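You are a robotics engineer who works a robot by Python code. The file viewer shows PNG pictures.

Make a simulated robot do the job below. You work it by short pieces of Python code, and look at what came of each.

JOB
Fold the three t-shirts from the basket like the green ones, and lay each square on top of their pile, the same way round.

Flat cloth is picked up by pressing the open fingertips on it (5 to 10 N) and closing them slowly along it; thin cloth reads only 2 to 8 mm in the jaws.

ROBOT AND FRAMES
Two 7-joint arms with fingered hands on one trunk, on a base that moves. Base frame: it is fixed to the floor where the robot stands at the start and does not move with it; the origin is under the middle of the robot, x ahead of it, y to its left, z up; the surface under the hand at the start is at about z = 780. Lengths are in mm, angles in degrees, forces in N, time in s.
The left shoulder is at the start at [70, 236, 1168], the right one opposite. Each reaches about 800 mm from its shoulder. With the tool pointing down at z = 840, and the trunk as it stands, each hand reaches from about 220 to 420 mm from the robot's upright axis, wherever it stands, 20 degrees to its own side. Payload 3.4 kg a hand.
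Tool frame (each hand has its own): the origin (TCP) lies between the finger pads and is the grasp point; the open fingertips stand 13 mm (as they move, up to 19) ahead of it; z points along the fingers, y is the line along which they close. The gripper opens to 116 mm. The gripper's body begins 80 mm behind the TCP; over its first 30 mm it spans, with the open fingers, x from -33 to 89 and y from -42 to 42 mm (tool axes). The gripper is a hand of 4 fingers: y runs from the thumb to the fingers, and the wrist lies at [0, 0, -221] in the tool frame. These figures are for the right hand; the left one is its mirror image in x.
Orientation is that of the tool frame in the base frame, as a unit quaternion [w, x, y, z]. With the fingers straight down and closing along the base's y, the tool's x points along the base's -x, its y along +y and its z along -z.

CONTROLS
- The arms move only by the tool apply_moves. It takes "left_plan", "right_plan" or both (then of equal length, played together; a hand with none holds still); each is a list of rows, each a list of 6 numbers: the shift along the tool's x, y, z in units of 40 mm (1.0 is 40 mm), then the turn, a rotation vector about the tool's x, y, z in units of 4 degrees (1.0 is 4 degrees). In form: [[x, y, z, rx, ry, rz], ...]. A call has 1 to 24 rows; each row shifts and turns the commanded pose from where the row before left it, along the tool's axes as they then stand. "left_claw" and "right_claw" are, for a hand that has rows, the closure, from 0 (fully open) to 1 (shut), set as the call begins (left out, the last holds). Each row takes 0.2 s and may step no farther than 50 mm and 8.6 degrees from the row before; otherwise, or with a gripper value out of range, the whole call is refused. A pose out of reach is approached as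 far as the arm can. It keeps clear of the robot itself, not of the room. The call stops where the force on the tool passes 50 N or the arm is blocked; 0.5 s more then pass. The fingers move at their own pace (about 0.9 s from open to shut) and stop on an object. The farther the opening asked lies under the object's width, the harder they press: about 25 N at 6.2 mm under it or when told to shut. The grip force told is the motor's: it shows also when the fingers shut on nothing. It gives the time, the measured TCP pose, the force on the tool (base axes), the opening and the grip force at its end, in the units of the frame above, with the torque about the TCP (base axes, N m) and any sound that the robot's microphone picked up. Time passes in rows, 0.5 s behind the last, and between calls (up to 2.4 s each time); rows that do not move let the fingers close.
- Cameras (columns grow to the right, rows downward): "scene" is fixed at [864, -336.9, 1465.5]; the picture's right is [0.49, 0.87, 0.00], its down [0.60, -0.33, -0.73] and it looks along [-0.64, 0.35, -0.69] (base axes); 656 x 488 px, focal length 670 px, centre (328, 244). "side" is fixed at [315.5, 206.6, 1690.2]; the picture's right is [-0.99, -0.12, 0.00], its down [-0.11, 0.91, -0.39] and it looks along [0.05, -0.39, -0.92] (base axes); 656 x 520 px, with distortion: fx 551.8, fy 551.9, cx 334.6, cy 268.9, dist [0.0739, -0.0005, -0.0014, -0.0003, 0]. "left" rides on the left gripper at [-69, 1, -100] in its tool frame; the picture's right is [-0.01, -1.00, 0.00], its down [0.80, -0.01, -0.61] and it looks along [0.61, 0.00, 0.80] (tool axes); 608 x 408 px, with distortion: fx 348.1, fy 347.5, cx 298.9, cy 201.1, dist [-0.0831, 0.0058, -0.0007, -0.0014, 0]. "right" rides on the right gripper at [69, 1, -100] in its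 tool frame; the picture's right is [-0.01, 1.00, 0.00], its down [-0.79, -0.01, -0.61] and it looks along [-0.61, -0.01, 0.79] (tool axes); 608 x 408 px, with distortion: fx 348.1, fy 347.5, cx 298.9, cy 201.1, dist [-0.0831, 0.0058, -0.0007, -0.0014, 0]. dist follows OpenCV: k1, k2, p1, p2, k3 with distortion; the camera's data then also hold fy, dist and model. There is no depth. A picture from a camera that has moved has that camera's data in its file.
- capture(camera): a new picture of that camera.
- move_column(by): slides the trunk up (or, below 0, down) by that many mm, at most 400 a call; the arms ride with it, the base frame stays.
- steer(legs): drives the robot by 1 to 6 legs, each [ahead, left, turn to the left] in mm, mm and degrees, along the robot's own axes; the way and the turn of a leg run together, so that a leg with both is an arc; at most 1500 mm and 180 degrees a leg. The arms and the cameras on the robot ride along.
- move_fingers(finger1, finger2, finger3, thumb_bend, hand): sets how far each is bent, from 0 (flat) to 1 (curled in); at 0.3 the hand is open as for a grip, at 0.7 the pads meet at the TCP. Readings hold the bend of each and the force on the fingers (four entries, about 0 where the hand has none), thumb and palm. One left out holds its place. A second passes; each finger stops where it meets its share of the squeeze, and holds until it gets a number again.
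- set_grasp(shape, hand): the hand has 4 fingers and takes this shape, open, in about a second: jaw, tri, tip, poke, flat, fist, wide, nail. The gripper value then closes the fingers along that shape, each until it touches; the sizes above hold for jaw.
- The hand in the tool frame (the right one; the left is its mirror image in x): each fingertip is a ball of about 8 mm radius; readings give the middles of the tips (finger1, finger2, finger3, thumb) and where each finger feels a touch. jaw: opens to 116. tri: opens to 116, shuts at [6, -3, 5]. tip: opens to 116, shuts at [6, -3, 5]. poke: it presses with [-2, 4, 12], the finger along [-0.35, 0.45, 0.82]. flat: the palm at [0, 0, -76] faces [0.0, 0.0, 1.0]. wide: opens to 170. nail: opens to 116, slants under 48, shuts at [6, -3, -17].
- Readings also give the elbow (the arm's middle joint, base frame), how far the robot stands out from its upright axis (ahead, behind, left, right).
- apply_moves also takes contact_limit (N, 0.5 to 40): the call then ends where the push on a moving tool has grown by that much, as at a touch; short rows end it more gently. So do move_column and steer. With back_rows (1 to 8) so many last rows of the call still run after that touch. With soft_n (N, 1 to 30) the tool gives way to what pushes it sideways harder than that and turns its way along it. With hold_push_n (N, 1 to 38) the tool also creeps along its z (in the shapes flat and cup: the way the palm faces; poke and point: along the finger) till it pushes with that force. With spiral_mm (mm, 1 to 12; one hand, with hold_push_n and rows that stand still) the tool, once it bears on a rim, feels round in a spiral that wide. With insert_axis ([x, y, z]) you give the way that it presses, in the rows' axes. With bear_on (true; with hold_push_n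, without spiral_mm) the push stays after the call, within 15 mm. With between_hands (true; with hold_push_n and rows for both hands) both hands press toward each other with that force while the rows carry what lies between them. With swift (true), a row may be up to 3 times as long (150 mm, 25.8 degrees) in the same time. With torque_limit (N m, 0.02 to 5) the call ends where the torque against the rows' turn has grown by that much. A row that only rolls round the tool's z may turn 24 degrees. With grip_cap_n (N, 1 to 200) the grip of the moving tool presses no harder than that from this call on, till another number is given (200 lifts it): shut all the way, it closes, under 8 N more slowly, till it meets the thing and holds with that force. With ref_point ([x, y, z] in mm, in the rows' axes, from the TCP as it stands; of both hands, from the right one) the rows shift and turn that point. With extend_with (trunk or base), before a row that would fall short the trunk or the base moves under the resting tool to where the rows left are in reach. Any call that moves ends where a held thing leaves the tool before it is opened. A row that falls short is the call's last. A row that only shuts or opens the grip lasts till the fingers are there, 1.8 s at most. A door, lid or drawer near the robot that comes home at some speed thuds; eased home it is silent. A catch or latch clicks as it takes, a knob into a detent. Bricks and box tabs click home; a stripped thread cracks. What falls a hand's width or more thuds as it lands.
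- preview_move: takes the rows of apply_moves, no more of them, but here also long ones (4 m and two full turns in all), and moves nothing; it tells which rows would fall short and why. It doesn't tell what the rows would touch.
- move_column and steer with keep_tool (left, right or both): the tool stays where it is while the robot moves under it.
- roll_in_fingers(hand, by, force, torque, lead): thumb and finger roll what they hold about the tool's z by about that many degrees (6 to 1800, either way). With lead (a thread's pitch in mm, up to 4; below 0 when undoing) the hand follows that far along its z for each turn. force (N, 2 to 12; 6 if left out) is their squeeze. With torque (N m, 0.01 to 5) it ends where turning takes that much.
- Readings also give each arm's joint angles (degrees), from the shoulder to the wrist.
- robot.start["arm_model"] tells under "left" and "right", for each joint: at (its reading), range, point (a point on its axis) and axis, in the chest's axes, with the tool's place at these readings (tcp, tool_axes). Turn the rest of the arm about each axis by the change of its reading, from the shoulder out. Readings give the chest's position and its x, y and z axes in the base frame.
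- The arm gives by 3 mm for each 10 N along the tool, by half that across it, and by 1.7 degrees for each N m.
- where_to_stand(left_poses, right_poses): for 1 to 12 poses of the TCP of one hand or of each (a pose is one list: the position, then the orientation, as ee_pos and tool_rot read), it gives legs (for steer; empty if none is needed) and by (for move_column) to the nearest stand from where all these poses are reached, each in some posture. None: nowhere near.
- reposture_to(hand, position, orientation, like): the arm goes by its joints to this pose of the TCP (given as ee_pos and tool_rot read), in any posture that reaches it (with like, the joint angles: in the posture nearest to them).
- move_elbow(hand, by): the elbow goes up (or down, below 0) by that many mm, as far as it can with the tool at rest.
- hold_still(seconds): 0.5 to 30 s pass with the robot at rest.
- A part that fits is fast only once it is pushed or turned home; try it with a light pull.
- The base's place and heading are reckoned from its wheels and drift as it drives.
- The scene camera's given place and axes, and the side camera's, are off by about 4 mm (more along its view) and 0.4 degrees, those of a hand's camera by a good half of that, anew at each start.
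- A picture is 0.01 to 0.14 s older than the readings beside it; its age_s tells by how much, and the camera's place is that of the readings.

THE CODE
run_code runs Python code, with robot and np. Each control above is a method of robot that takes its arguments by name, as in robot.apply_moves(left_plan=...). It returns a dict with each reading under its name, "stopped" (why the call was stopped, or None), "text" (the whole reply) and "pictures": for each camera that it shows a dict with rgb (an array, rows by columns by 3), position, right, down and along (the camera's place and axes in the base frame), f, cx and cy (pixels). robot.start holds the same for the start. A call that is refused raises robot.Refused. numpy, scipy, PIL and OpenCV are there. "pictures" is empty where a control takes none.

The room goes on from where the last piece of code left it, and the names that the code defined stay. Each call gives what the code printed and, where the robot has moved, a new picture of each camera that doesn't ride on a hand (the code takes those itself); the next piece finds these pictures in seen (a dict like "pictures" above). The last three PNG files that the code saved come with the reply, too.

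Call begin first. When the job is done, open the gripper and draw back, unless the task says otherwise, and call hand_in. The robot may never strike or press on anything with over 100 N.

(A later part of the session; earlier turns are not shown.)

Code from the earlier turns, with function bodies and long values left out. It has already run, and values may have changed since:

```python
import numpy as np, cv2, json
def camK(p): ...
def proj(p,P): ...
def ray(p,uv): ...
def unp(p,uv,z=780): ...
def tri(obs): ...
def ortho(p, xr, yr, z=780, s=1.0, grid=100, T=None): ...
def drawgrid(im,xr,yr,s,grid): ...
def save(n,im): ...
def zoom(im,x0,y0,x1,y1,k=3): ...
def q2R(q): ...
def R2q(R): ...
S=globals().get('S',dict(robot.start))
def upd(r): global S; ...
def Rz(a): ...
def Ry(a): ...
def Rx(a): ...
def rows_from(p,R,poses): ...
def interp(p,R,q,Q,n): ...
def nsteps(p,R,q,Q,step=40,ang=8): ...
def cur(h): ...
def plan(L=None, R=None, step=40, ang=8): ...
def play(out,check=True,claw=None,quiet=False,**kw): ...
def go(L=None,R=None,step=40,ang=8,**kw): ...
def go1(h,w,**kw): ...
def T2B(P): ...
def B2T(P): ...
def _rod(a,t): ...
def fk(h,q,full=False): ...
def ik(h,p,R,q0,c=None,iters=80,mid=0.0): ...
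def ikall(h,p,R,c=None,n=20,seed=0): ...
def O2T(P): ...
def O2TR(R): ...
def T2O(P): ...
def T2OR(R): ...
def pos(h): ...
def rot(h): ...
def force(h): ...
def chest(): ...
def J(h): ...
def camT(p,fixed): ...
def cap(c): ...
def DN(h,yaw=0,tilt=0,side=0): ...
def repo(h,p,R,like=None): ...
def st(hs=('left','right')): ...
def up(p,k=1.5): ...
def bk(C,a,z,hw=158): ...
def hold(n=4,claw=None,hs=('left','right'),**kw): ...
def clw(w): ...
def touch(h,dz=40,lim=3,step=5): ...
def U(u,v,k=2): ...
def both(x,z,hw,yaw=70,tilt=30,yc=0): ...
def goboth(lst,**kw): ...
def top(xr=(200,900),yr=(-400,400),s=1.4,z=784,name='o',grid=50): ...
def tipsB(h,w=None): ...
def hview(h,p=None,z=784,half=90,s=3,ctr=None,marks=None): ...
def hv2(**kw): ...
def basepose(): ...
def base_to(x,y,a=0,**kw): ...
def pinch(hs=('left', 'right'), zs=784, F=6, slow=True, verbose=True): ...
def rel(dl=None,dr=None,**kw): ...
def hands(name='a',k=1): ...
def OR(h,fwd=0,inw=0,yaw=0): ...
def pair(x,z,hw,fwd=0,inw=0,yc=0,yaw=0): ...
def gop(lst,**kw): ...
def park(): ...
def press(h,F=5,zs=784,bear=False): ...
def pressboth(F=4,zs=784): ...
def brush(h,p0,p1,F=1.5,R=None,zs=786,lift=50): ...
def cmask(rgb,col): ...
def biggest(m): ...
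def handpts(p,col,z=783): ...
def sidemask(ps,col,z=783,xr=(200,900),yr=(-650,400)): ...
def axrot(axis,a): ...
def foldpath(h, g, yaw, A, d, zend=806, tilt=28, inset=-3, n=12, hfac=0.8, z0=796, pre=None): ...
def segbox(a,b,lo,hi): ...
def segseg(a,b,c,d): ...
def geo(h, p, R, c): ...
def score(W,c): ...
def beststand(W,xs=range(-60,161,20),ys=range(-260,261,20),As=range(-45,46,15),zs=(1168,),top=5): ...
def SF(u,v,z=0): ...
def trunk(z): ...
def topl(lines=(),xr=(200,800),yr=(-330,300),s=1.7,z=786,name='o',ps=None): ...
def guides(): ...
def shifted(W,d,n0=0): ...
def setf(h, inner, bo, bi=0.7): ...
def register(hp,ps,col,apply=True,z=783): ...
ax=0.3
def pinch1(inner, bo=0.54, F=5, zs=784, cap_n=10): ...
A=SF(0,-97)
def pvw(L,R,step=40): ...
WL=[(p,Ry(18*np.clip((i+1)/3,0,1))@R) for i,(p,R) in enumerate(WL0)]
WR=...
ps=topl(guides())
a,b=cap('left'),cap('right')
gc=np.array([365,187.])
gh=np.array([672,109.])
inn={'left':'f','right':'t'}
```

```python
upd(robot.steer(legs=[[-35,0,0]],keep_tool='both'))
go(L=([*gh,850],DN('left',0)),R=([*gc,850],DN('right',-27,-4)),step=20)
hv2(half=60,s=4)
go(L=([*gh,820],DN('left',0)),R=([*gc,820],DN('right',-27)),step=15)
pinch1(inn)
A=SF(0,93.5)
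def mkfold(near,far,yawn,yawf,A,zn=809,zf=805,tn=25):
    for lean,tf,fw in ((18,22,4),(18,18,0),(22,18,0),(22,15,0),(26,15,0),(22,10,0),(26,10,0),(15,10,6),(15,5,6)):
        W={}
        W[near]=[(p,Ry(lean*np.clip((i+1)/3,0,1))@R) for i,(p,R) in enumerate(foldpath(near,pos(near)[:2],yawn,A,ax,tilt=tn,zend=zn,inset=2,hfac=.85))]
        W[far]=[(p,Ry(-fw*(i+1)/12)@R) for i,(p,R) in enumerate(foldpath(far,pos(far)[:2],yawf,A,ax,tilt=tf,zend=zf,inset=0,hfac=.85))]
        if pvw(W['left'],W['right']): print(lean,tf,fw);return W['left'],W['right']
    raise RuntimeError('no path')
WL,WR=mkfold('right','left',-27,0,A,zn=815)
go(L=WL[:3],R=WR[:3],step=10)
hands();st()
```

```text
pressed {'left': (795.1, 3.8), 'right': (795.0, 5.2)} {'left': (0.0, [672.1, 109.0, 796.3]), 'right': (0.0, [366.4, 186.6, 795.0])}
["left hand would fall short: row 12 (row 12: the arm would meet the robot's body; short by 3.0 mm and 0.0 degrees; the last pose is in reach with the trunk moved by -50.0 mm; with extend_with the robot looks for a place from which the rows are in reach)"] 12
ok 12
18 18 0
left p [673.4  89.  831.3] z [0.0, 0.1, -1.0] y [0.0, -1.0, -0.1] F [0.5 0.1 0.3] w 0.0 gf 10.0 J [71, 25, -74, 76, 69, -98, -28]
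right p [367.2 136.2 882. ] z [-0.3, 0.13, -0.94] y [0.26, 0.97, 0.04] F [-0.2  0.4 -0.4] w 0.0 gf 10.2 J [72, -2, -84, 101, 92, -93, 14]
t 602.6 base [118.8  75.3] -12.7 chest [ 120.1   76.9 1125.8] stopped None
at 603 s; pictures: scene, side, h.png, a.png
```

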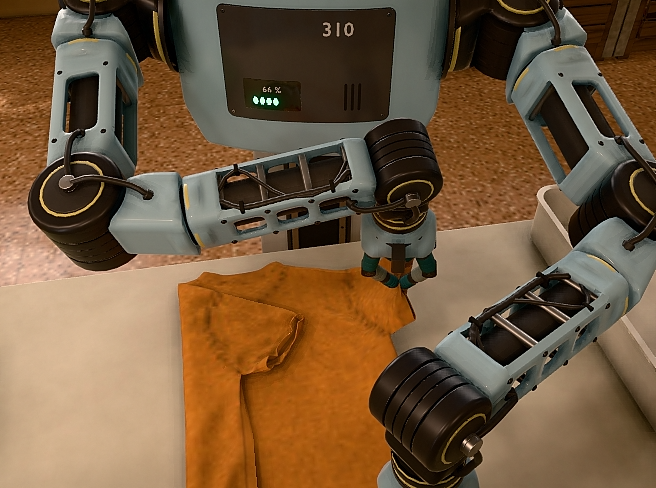

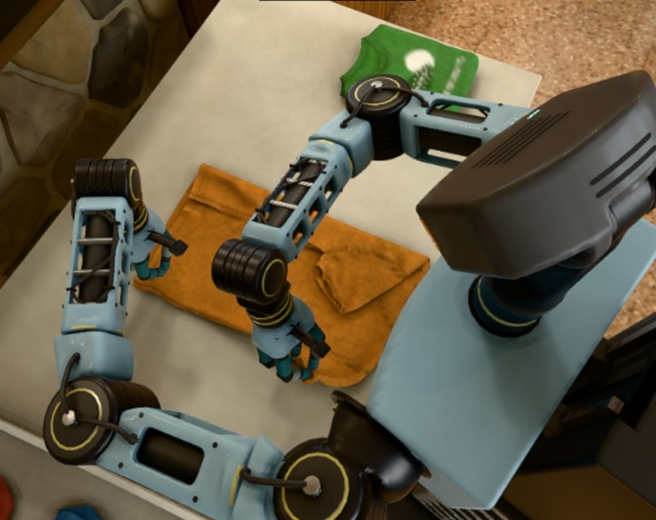

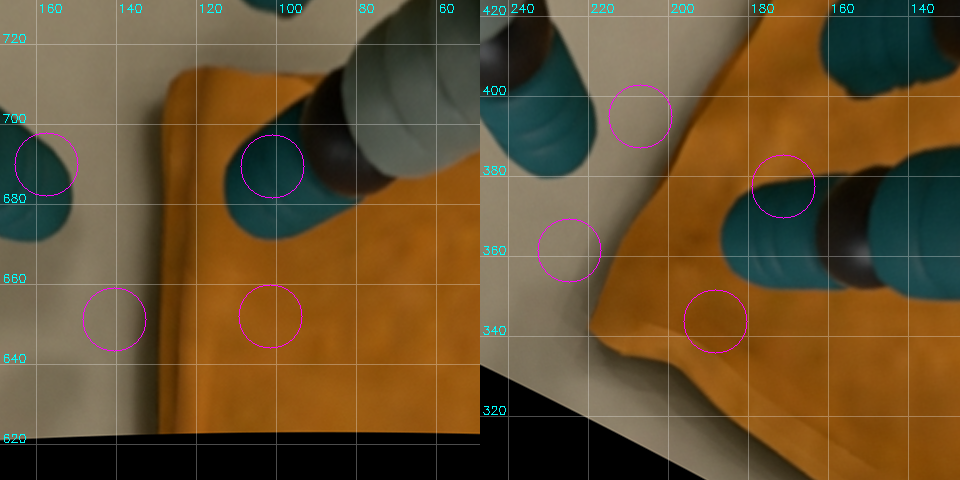

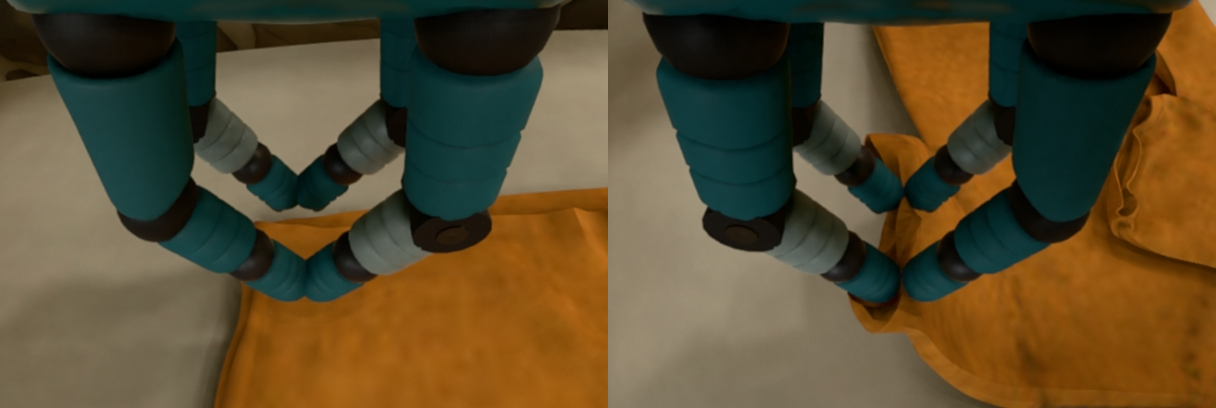

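```python
setf('left','f',0.54);setf('left','f',0.54);print(S['left_fingertips'])
go(L=([672,107,850],DN('left',0)),step=15)
im=hview('left',half=60,s=3.4)
go(L=([672,107,820],DN('left',0)),step=15)
pinch1({'left':'f'},F=7)
a1=cap('left')
WLn=foldpath('left',pos('left')[:2],0,A,ax,tilt=18,zend=805,inset=0,hfac=.85)
go(L=WLn[:3],step=10)
a2=cap('left');save('a',np.hstack([im[:408],up(a1,1),up(a2,1)]))
```

```text
[[-19.1, 7.7, 4.6], [19.5, 7.0, 3.8], [19.0, -31.3, 5.5], [-18.7, -30.6, 5.3]]
pressed {'left': (794.0, 7.9)} {'left': (0.0, [671.9, 107.2, 795.4])}
at 616 s; pictures: scene, side, a.png
```

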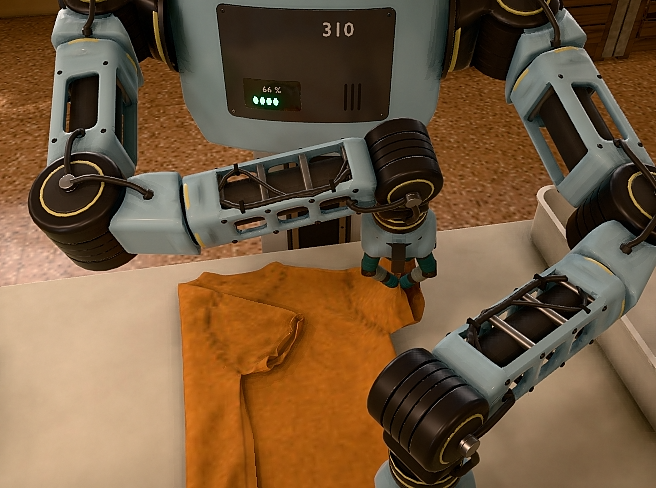

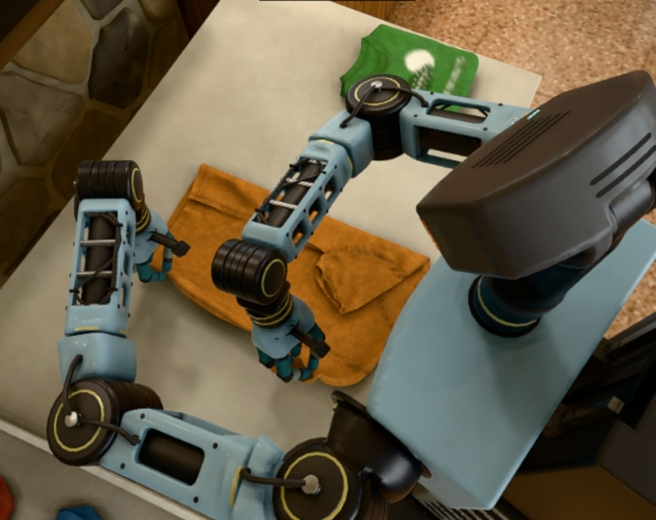

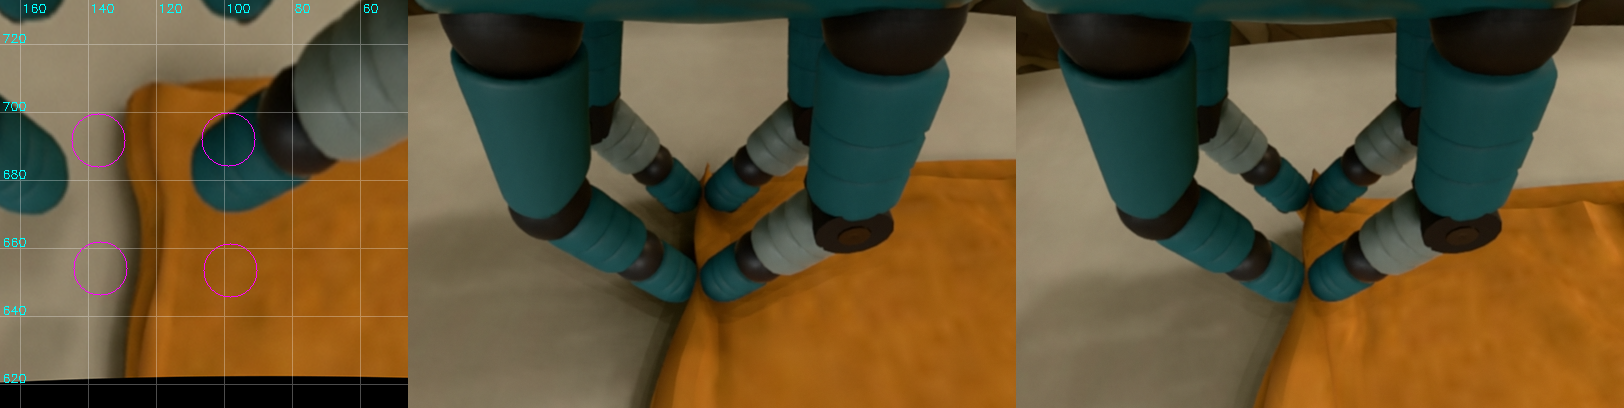

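```python
go(L=WLn[3:],R=WR[3:],step=12)
hands();ps=topl(guides());st()
```

```text
left p [675.5 -10.8 804.5] z [-0.0, 0.31, -0.95] y [0.01, -0.95, -0.31] F [-0.1 -0.9  1.1] w 0.0 gf 9.8 J [76, -18, -80, 16, 61, -95, -41]
right p [367.5 -93.8 813. ] z [-0.28, 0.43, -0.86] y [-0.33, 0.8, 0.5] F [-0.3  0.6 -0.3] w 0.0 gf 10.1 J [48, 55, -69, 124, 92, -82, -65]
t 625.7 base [118.8  75.3] -12.7 chest [ 119.6   75.6 1125.8] stopped None
at 626 s; pictures: scene, side, a.png, o.png
```

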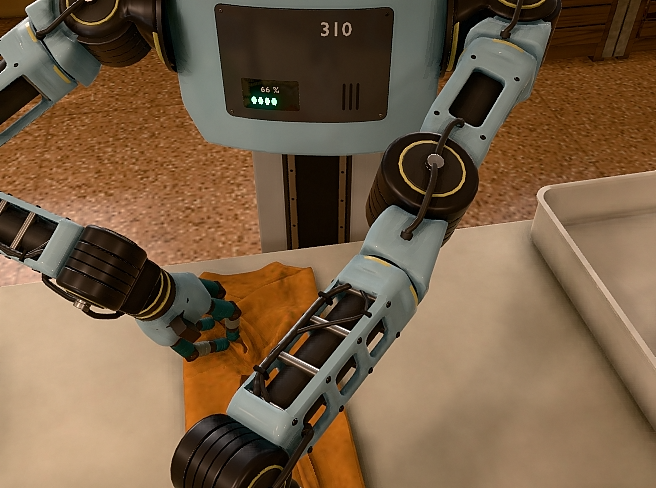

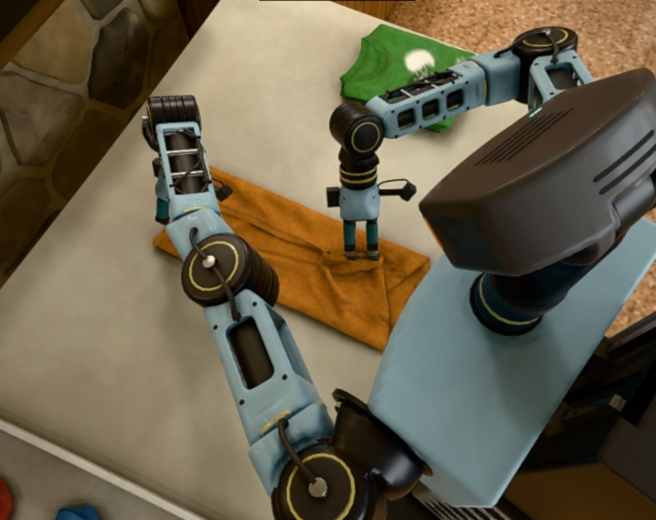

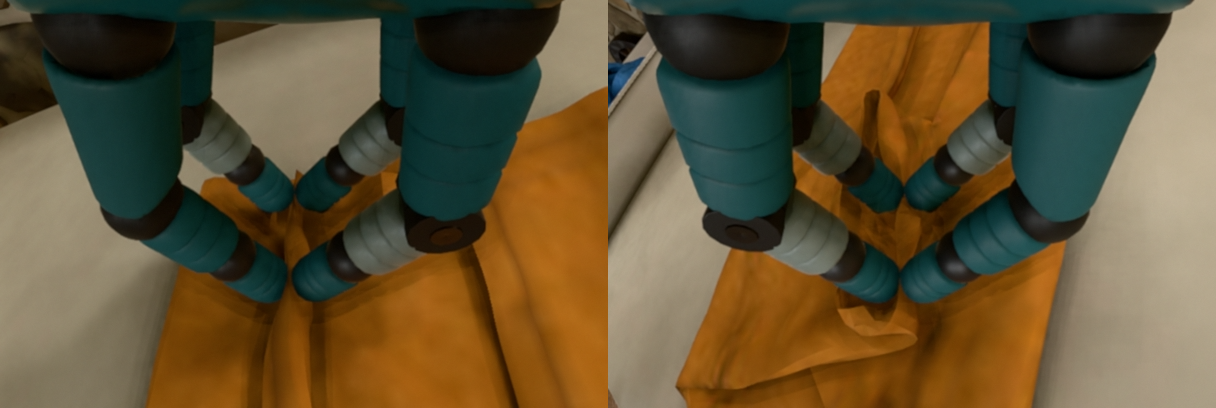

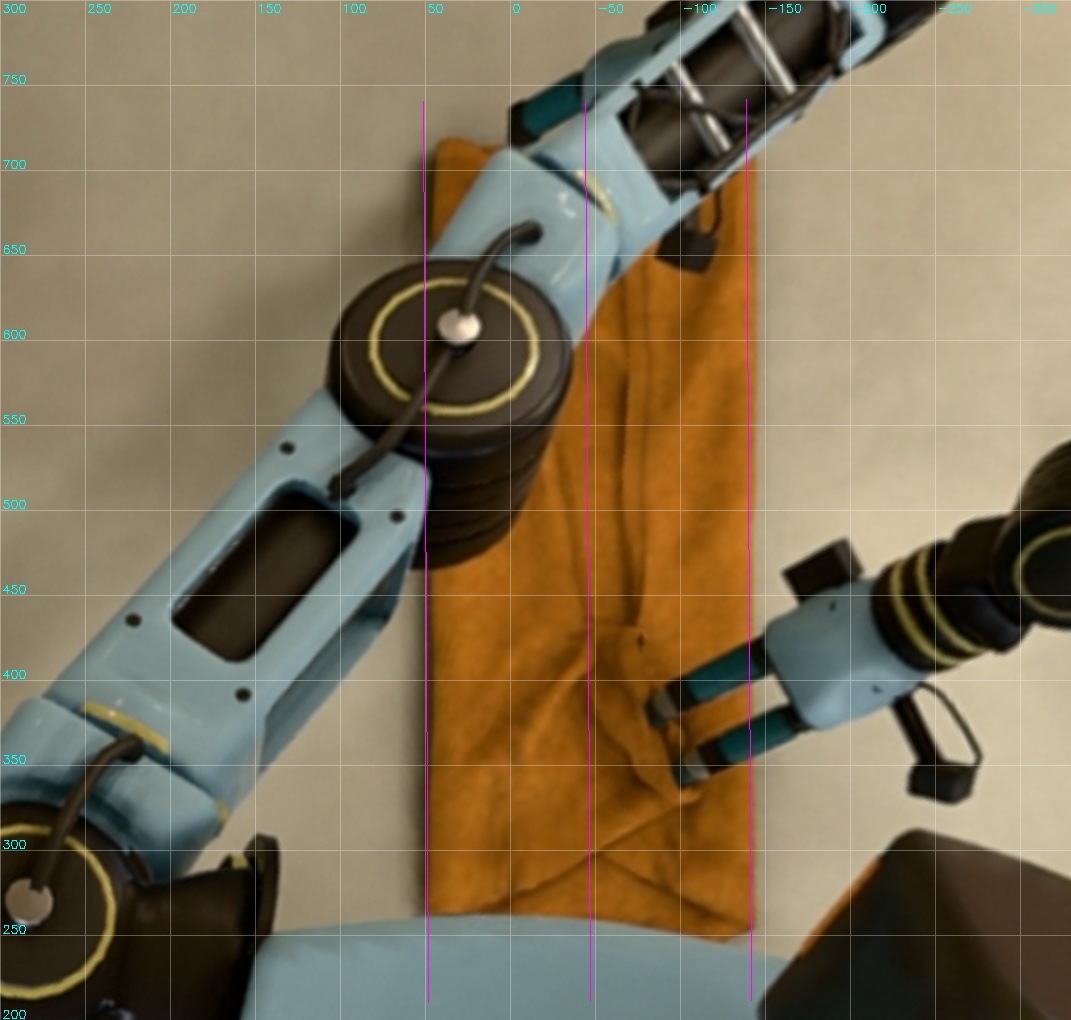

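```python
def unrel(dl,dr,Rl=None,Rr=None,step=6):
    tl,tr=pos('left')+dl,pos('right')+dr
    for i in range(3):
        r=go(L=(tl,Rl),R=(tr,Rr),step=step,check=False,quiet=True)
        if not r['stopped']: break
        print(r['stopped'])
for h in inn:setf(h,inn[h],0.6)
unrel([0,-22,3],[10,-22,3],Rl=DN('left',0,0,4))
unrel([-10,0,50],[5,-8,50],step=15)
go(L=([620,150,960],DN('left',-10)),R=([480,-200,980],DN('right',20)))
base_to(20,-45,0);trunk(1168)
park();ps=topl(guides())
```

```text
stopped in row 3 (left hand): the held thing left the tool; the commanded pose is now the measured one
at 644 s; pictures: scene, side, o.png
```

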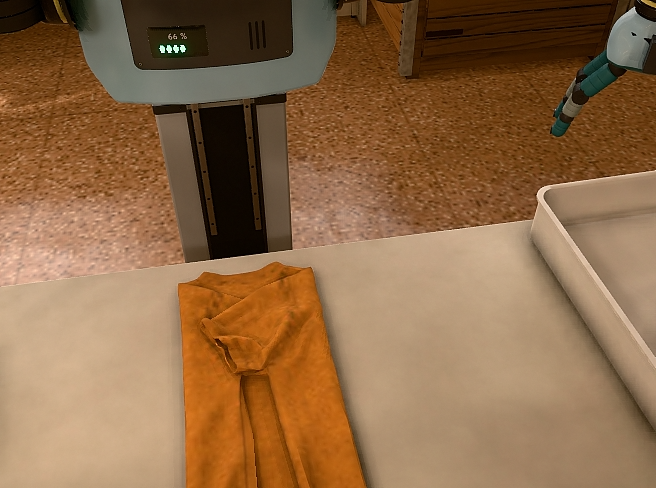

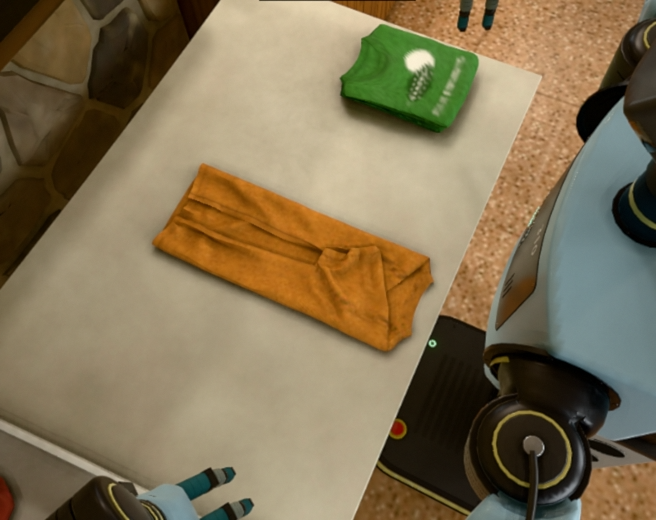

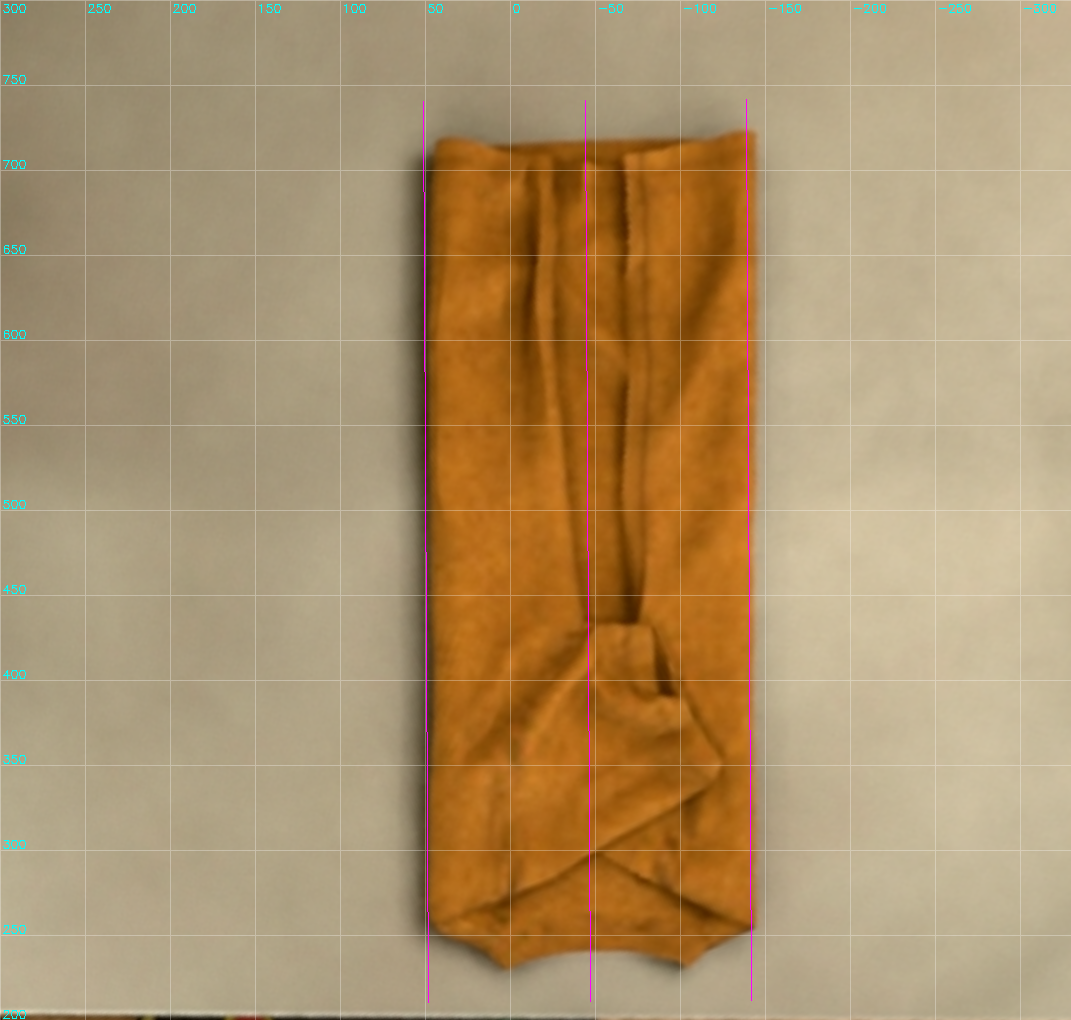

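```python
yc=-48.5
go(L=([450,200,980],OR('left')),R=([450,-290,980],OR('right')))
base_to(150,yc);trunk(1140)
gop([(640,930,90,0,0,yc,0),(696,885,66,0,0,yc,0)])
a,b=cap('left'),cap('right');register([a,b],ps,'orange',z=786);st()
a,b=cap('left'),cap('right')
save('h',np.hstack([hview('left',a,half=70,s=4,marks=[]),hview('right',b,half=70,s=4,marks=[])]))
```

```text
reg [-2.91, -0.69, 0.1] n 1520 med 3.4
NOT applied
left p [694.2  19.2 888.1] z [-0.0, 0.0, -1.0] y [-1.0, -0.01, 0.0] F [0.2 0.8 0. ] w 114.8 gf 0.1 J [78, 18, -77, 74, 76, -95, -126]
right p [ 696.4 -116.8  885.5] z [-0.0, 0.0, -1.0] y [-1.0, -0.0, 0.0] F [0.7 0.7 0.2] w 115.2 gf 0.0 J [79, 19, -79, 74, 78, -94, -127]
t 651.5 base [153.1 -42.6] 0.9 chest [ 158.7  -47.6 1141.8] stopped None
at 651 s; pictures: scene, side, h.png
```

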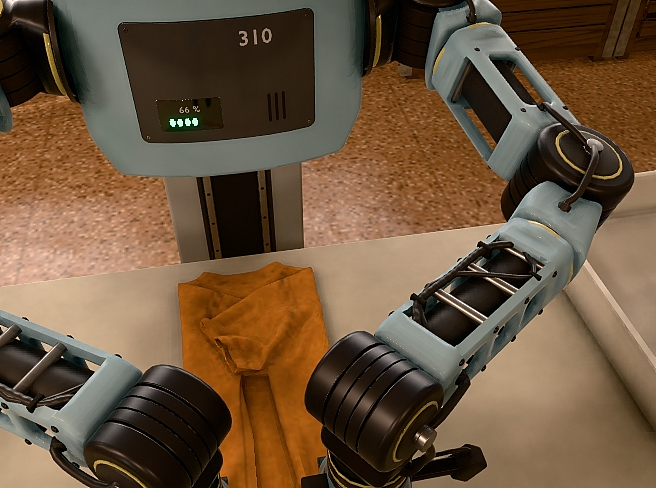

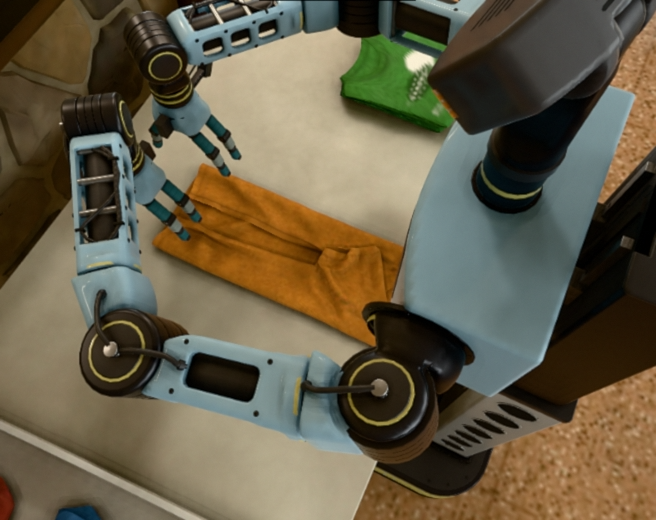

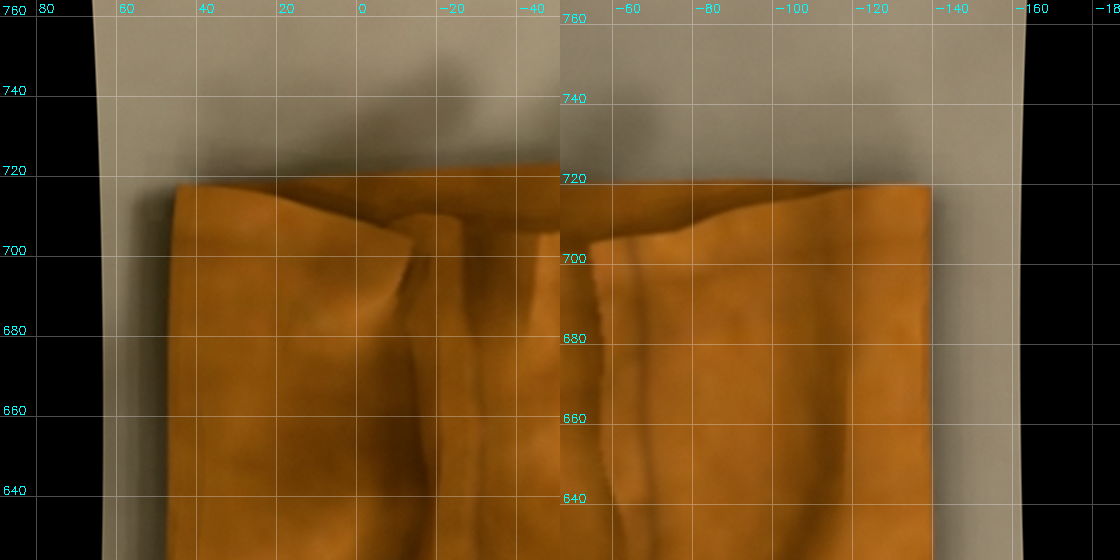

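```python
def preset(inn,bo=0.54):
    hold(3,clw(30),hs=list(inn))
    for h in inn: setf(h,inn[h],bo)
yc=-46.5
inn={'left':'f','right':'f'}
preset(inn,0.52)
gop([(697,850,64,0,0,yc,0),(697,822,64,0,0,yc,0)],step=15)
pinch1(inn,F=7,zs=787)
a0_,b0_=cap('left'),cap('right')
def halfpath(x0,xf,hw,yc,zend=812,tilt=25,n=12,hf=0.85,yaw=0,z0=797):
    r=x0-xf;out=[]
    for t in np.linspace(0,1,n+1)[1:]:
        a=np.pi*t;lat=r*np.cos(a)*(1-0.1*np.sin(a))
        out.append((xf+lat,z0+(zend-z0)*t+hf*r*np.sin(a),hw,tilt*min(1,1.15*t),0,yc-np.tan(np.radians(yaw))*(r-lat),yaw))
    return out
HP=halfpath(697,481,64,yc)
gop(HP[:2],step=12)
a,b=cap('left'),cap('right');save('a',np.vstack([np.hstack([up(a0_,1),up(b0_,1)]),np.hstack([up(a,1),up(b,1)])]));st()
```

```text
pressed {'left': (796.6, 4.7), 'right': (797.0, 4.3)} {'left': (0.1, [695.8, 16.7, 797.0]), 'right': (0.1, [697.5, -107.6, 798.5])}
left p [659.1  17.4 889. ] z [0.08, 0.01, -1.0] y [-1.0, -0.01, -0.08] F [-0.6 -0.4  0.4] w 0.1 gf 10.3 J [75, 24, -77, 90, 72, -95, -116]
right p [ 660.4 -110.6  887.8] z [0.08, -0.0, -1.0] y [-1.0, 0.01, -0.08] F [ 0.4  0.2 -0.1] w 0.1 gf 9.9 J [77, 24, -79, 90, 74, -93, -116]
t 667.6 base [153.1 -42.6] 0.9 chest [ 158.5  -47.1 1143.3] stopped None
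at 668 s; pictures: scene, side, a.png
```

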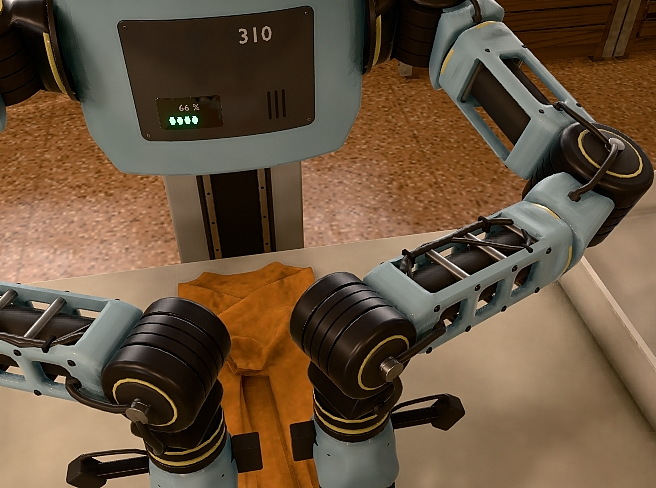

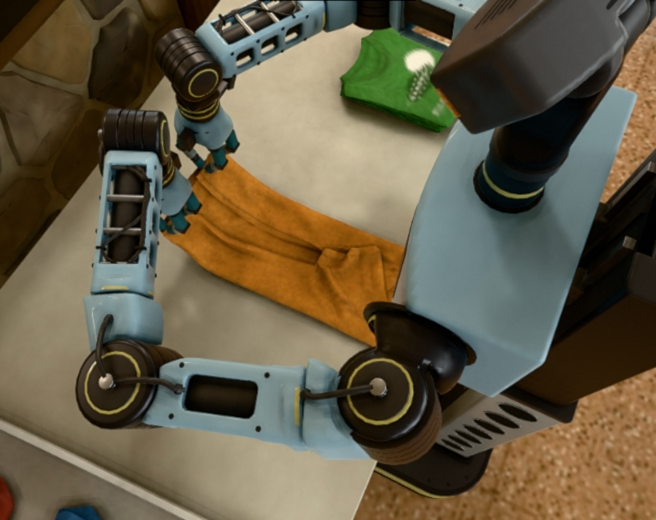

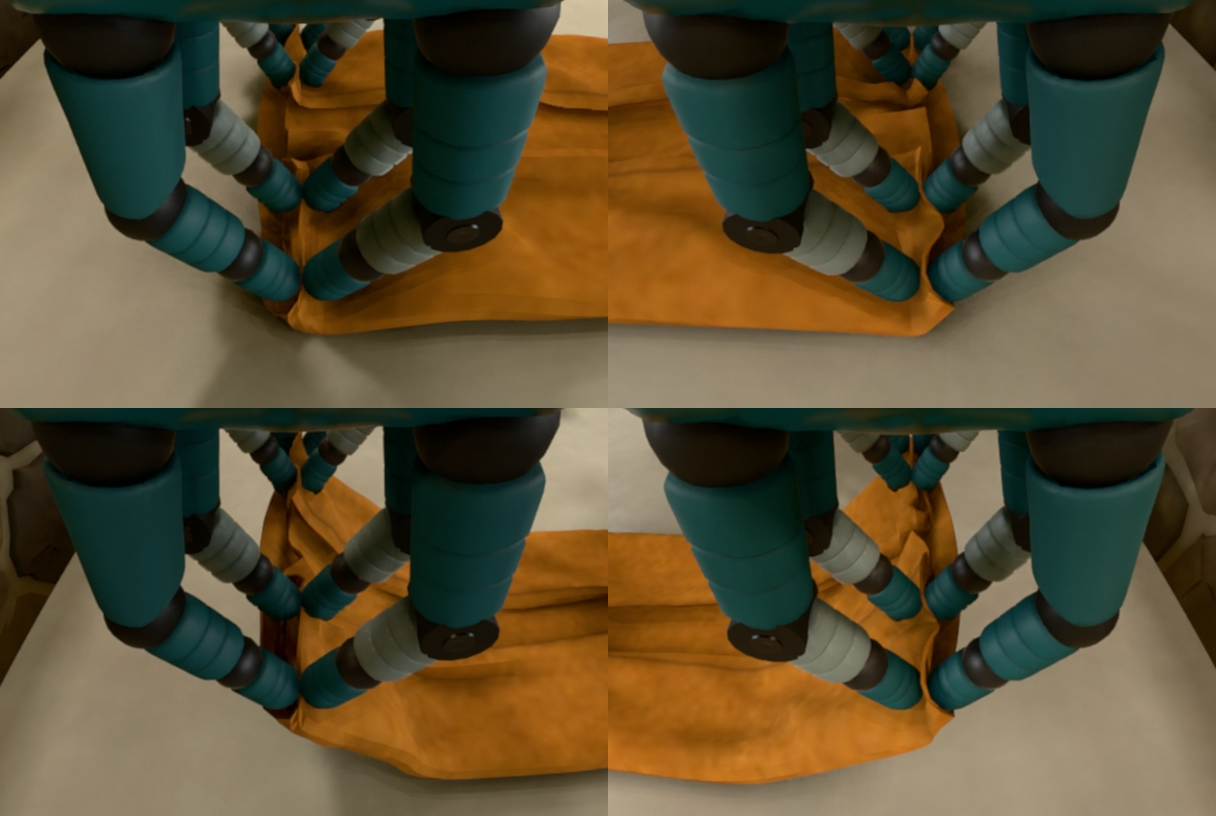

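```python
gop(HP[2:4],step=15)
base_to(20,-46,keep_tool='both')
gop(HP[4:7],step=15)
base_to(-110,-46,keep_tool='both')
gop(HP[7:11],step=12)
hands();ps=topl(guides(),xr=(150,600),yr=(-250,150),s=2.4,z=795);st()
```

```text
left p [276.9  17.  858.3] z [0.42, -0.0, -0.91] y [-0.91, -0.0, -0.42] F [0.4 0.  0.7] w 0.1 gf 10.0 J [72, 36, -93, 134, 46, -94, -83]
right p [ 277.5 -108.5  859.2] z [0.42, -0.01, -0.91] y [-0.91, -0.0, -0.42] F [ 0.8  0.1 -0.2] w 0.1 gf 9.4 J [74, 33, -93, 132, 47, -94, -82]
t 686.4 base [-100.6  -47. ] 0.9 chest [ -99.8  -50.5 1138.9] stopped None
at 686 s; pictures: scene, side, a.png, o.png
```

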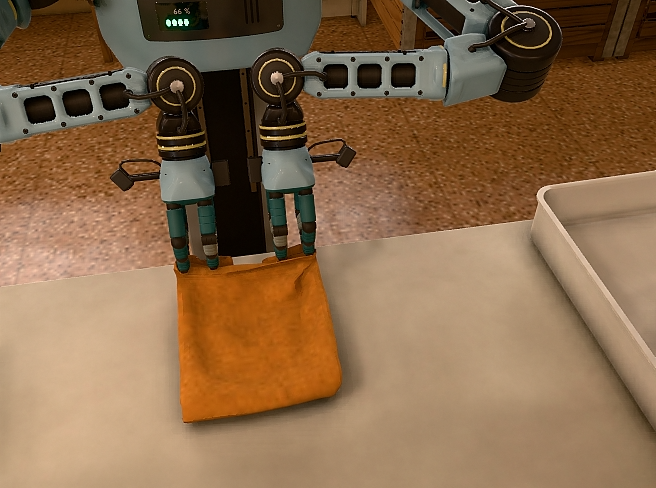

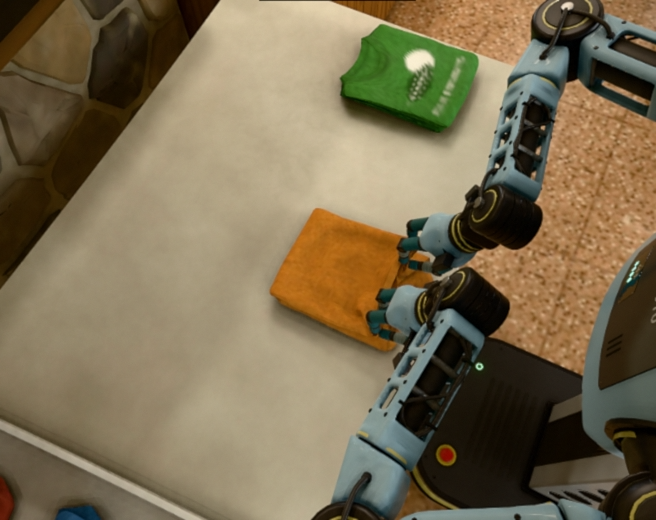

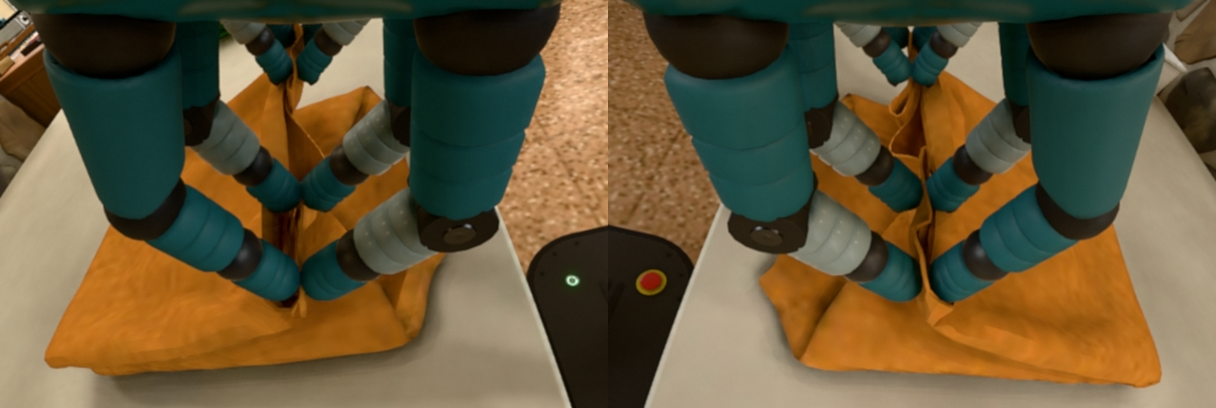

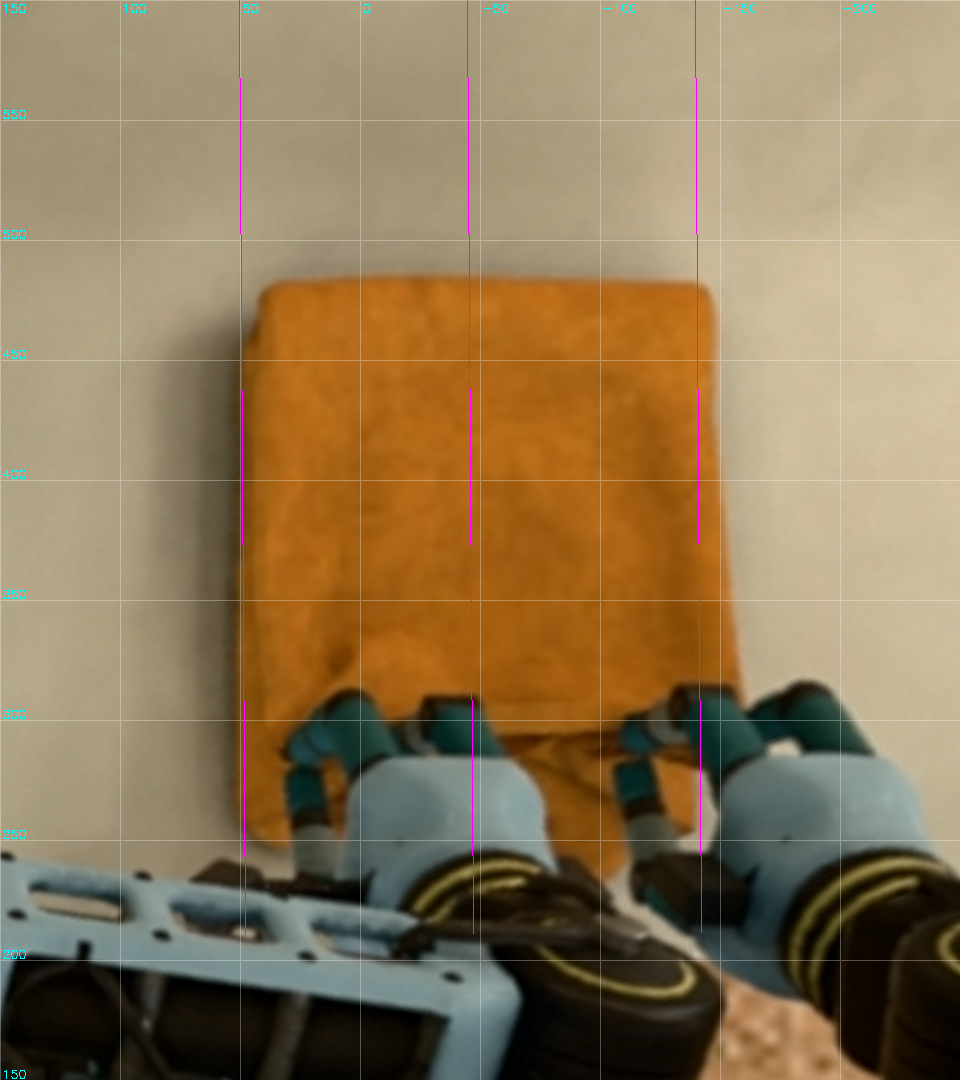

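```python
gop([(268,830,64,25,0,yc,0),(263,812,64,28,0,yc,0)],step=8)
hands()
for h in inn:setf(h,inn[h],0.6)
unrel([-24,0,3],[-24,0,3])
unrel([-8,0,50],[-8,0,50],step=15)
gop([(300,950,200,15,0,yc,0)])
park();ps=topl(guides(),xr=(150,600),yr=(-250,150),s=2.4,z=795);st()
```

```text
stopped in row 4 (left hand): the held thing left the tool; the commanded pose is now the measured one
stopped in row 3 (right hand): the held thing left the tool; the commanded pose is now the measured one
off left 7.9
off right 6.1
left p [ 238.6  389.1 1064.9] z [-0.01, 0.0, -1.0] y [-0.5, -0.87, -0.0] F [ 0.3 -0.5  0. ] w 115.3 gf 0.0 J [86, 94, -59, 113, 101, -115, -99]
right p [ 236.7 -448.6 1054.7] z [-0.0, 0.0, -1.0] y [-0.5, 0.87, 0.0] F [-0.2 -0.7 -0.2] w 115.7 gf 0.0 J [87, 93, -60, 119, 104, -113, -90]
t 699.5 base [-100.6  -47. ] 0.9 chest [-100.   -51.1 1139.1] stopped None
at 700 s; pictures: scene, side, a.png, o.png
```

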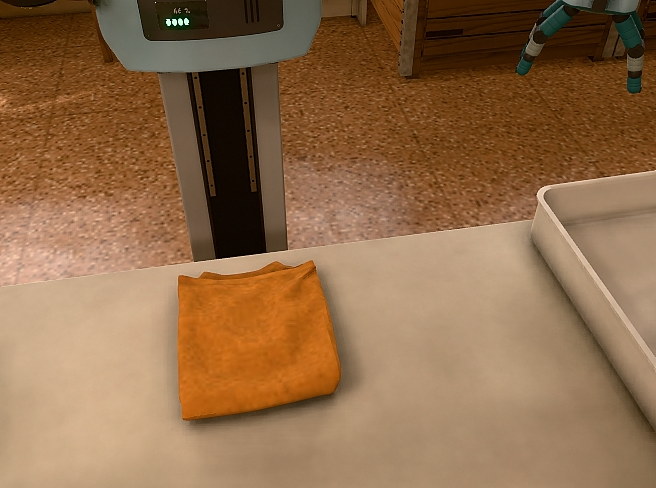

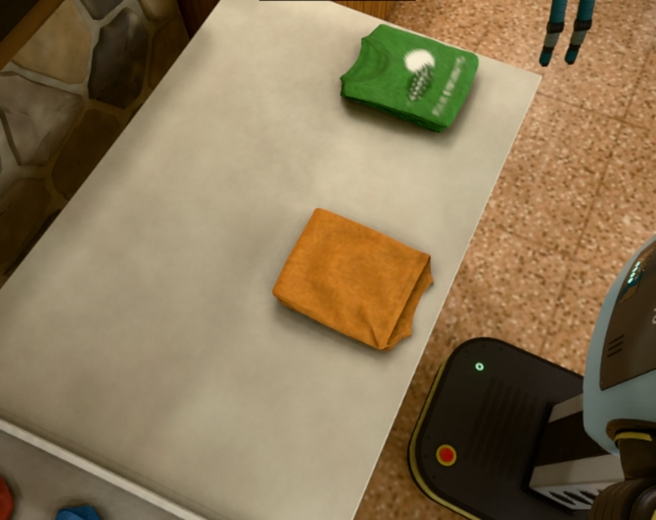

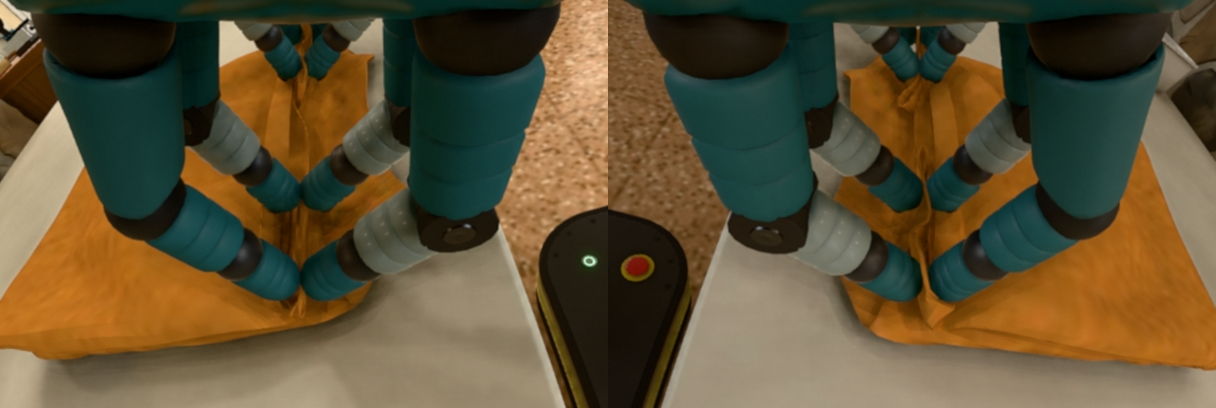

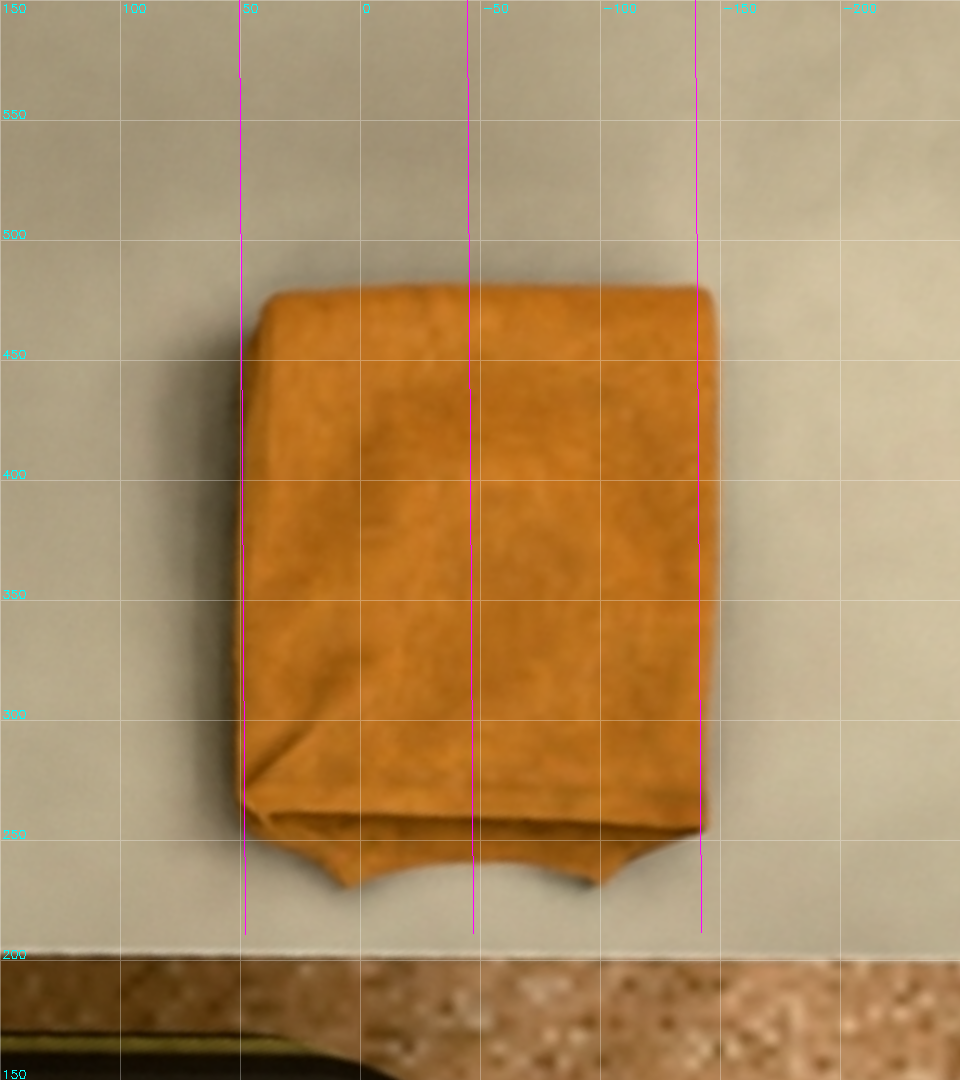

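```python
yc=-47
go(L=([330,250,980],OR('left')),R=([330,-330,980],OR('right')),claw=1.0)
gop([(345,900,64,0,0,yc,0)])
a0_,b0_=cap('left'),cap('right')
pressboth(2.5,zs=800);st()
rel([-40,0,0],[-40,0,0],step=6,hold_push_n=2.5)
a,b=cap('left'),cap('right');save('a',np.vstack([np.hstack([up(a0_,1),up(b0_,1)]),np.hstack([up(a,1),up(b,1)])]));st()
```

```text
left p [346.2  17.9 808.3] z [0.0, 0.0, -1.0] y [-1.0, -0.0, -0.0] F [0.6 0.3 1.1] w 0.1 gf 9.7 J [69, 28, -84, 97, 70, -88, -112]
right p [ 347.8 -110.8  808.7] z [0.0, -0.0, -1.0] y [-1.0, 0.0, -0.0] F [-0.5  0.7  1.1] w 0.1 gf 10.1 J [71, 27, -87, 96, 72, -87, -110]
t 710.0 base [-100.6  -47. ] 0.9 chest [ -98.1  -50.5 1140.1] stopped None
left p [307.8  17.7 806.6] z [0.01, 0.0, -1.0] y [-1.0, -0.0, -0.01] F [0.2 1.4 2.1] w 0.1 gf 10.0 J [67, 31, -85, 107, 69, -89, -105]
right p [ 307.9 -110.   806.8] z [0.0, -0.0, -1.0] y [-1.0, 0.0, -0.0] F [ 0.3 -0.7  1.9] w 0.1 gf 9.9 J [70, 30, -88, 106, 70, -87, -104]
t 712.0 base [-100.6  -47. ] 0.9 chest [ -98.5  -50.5 1140.1] stopped None
at 712 s; pictures: scene, side, a.png
```

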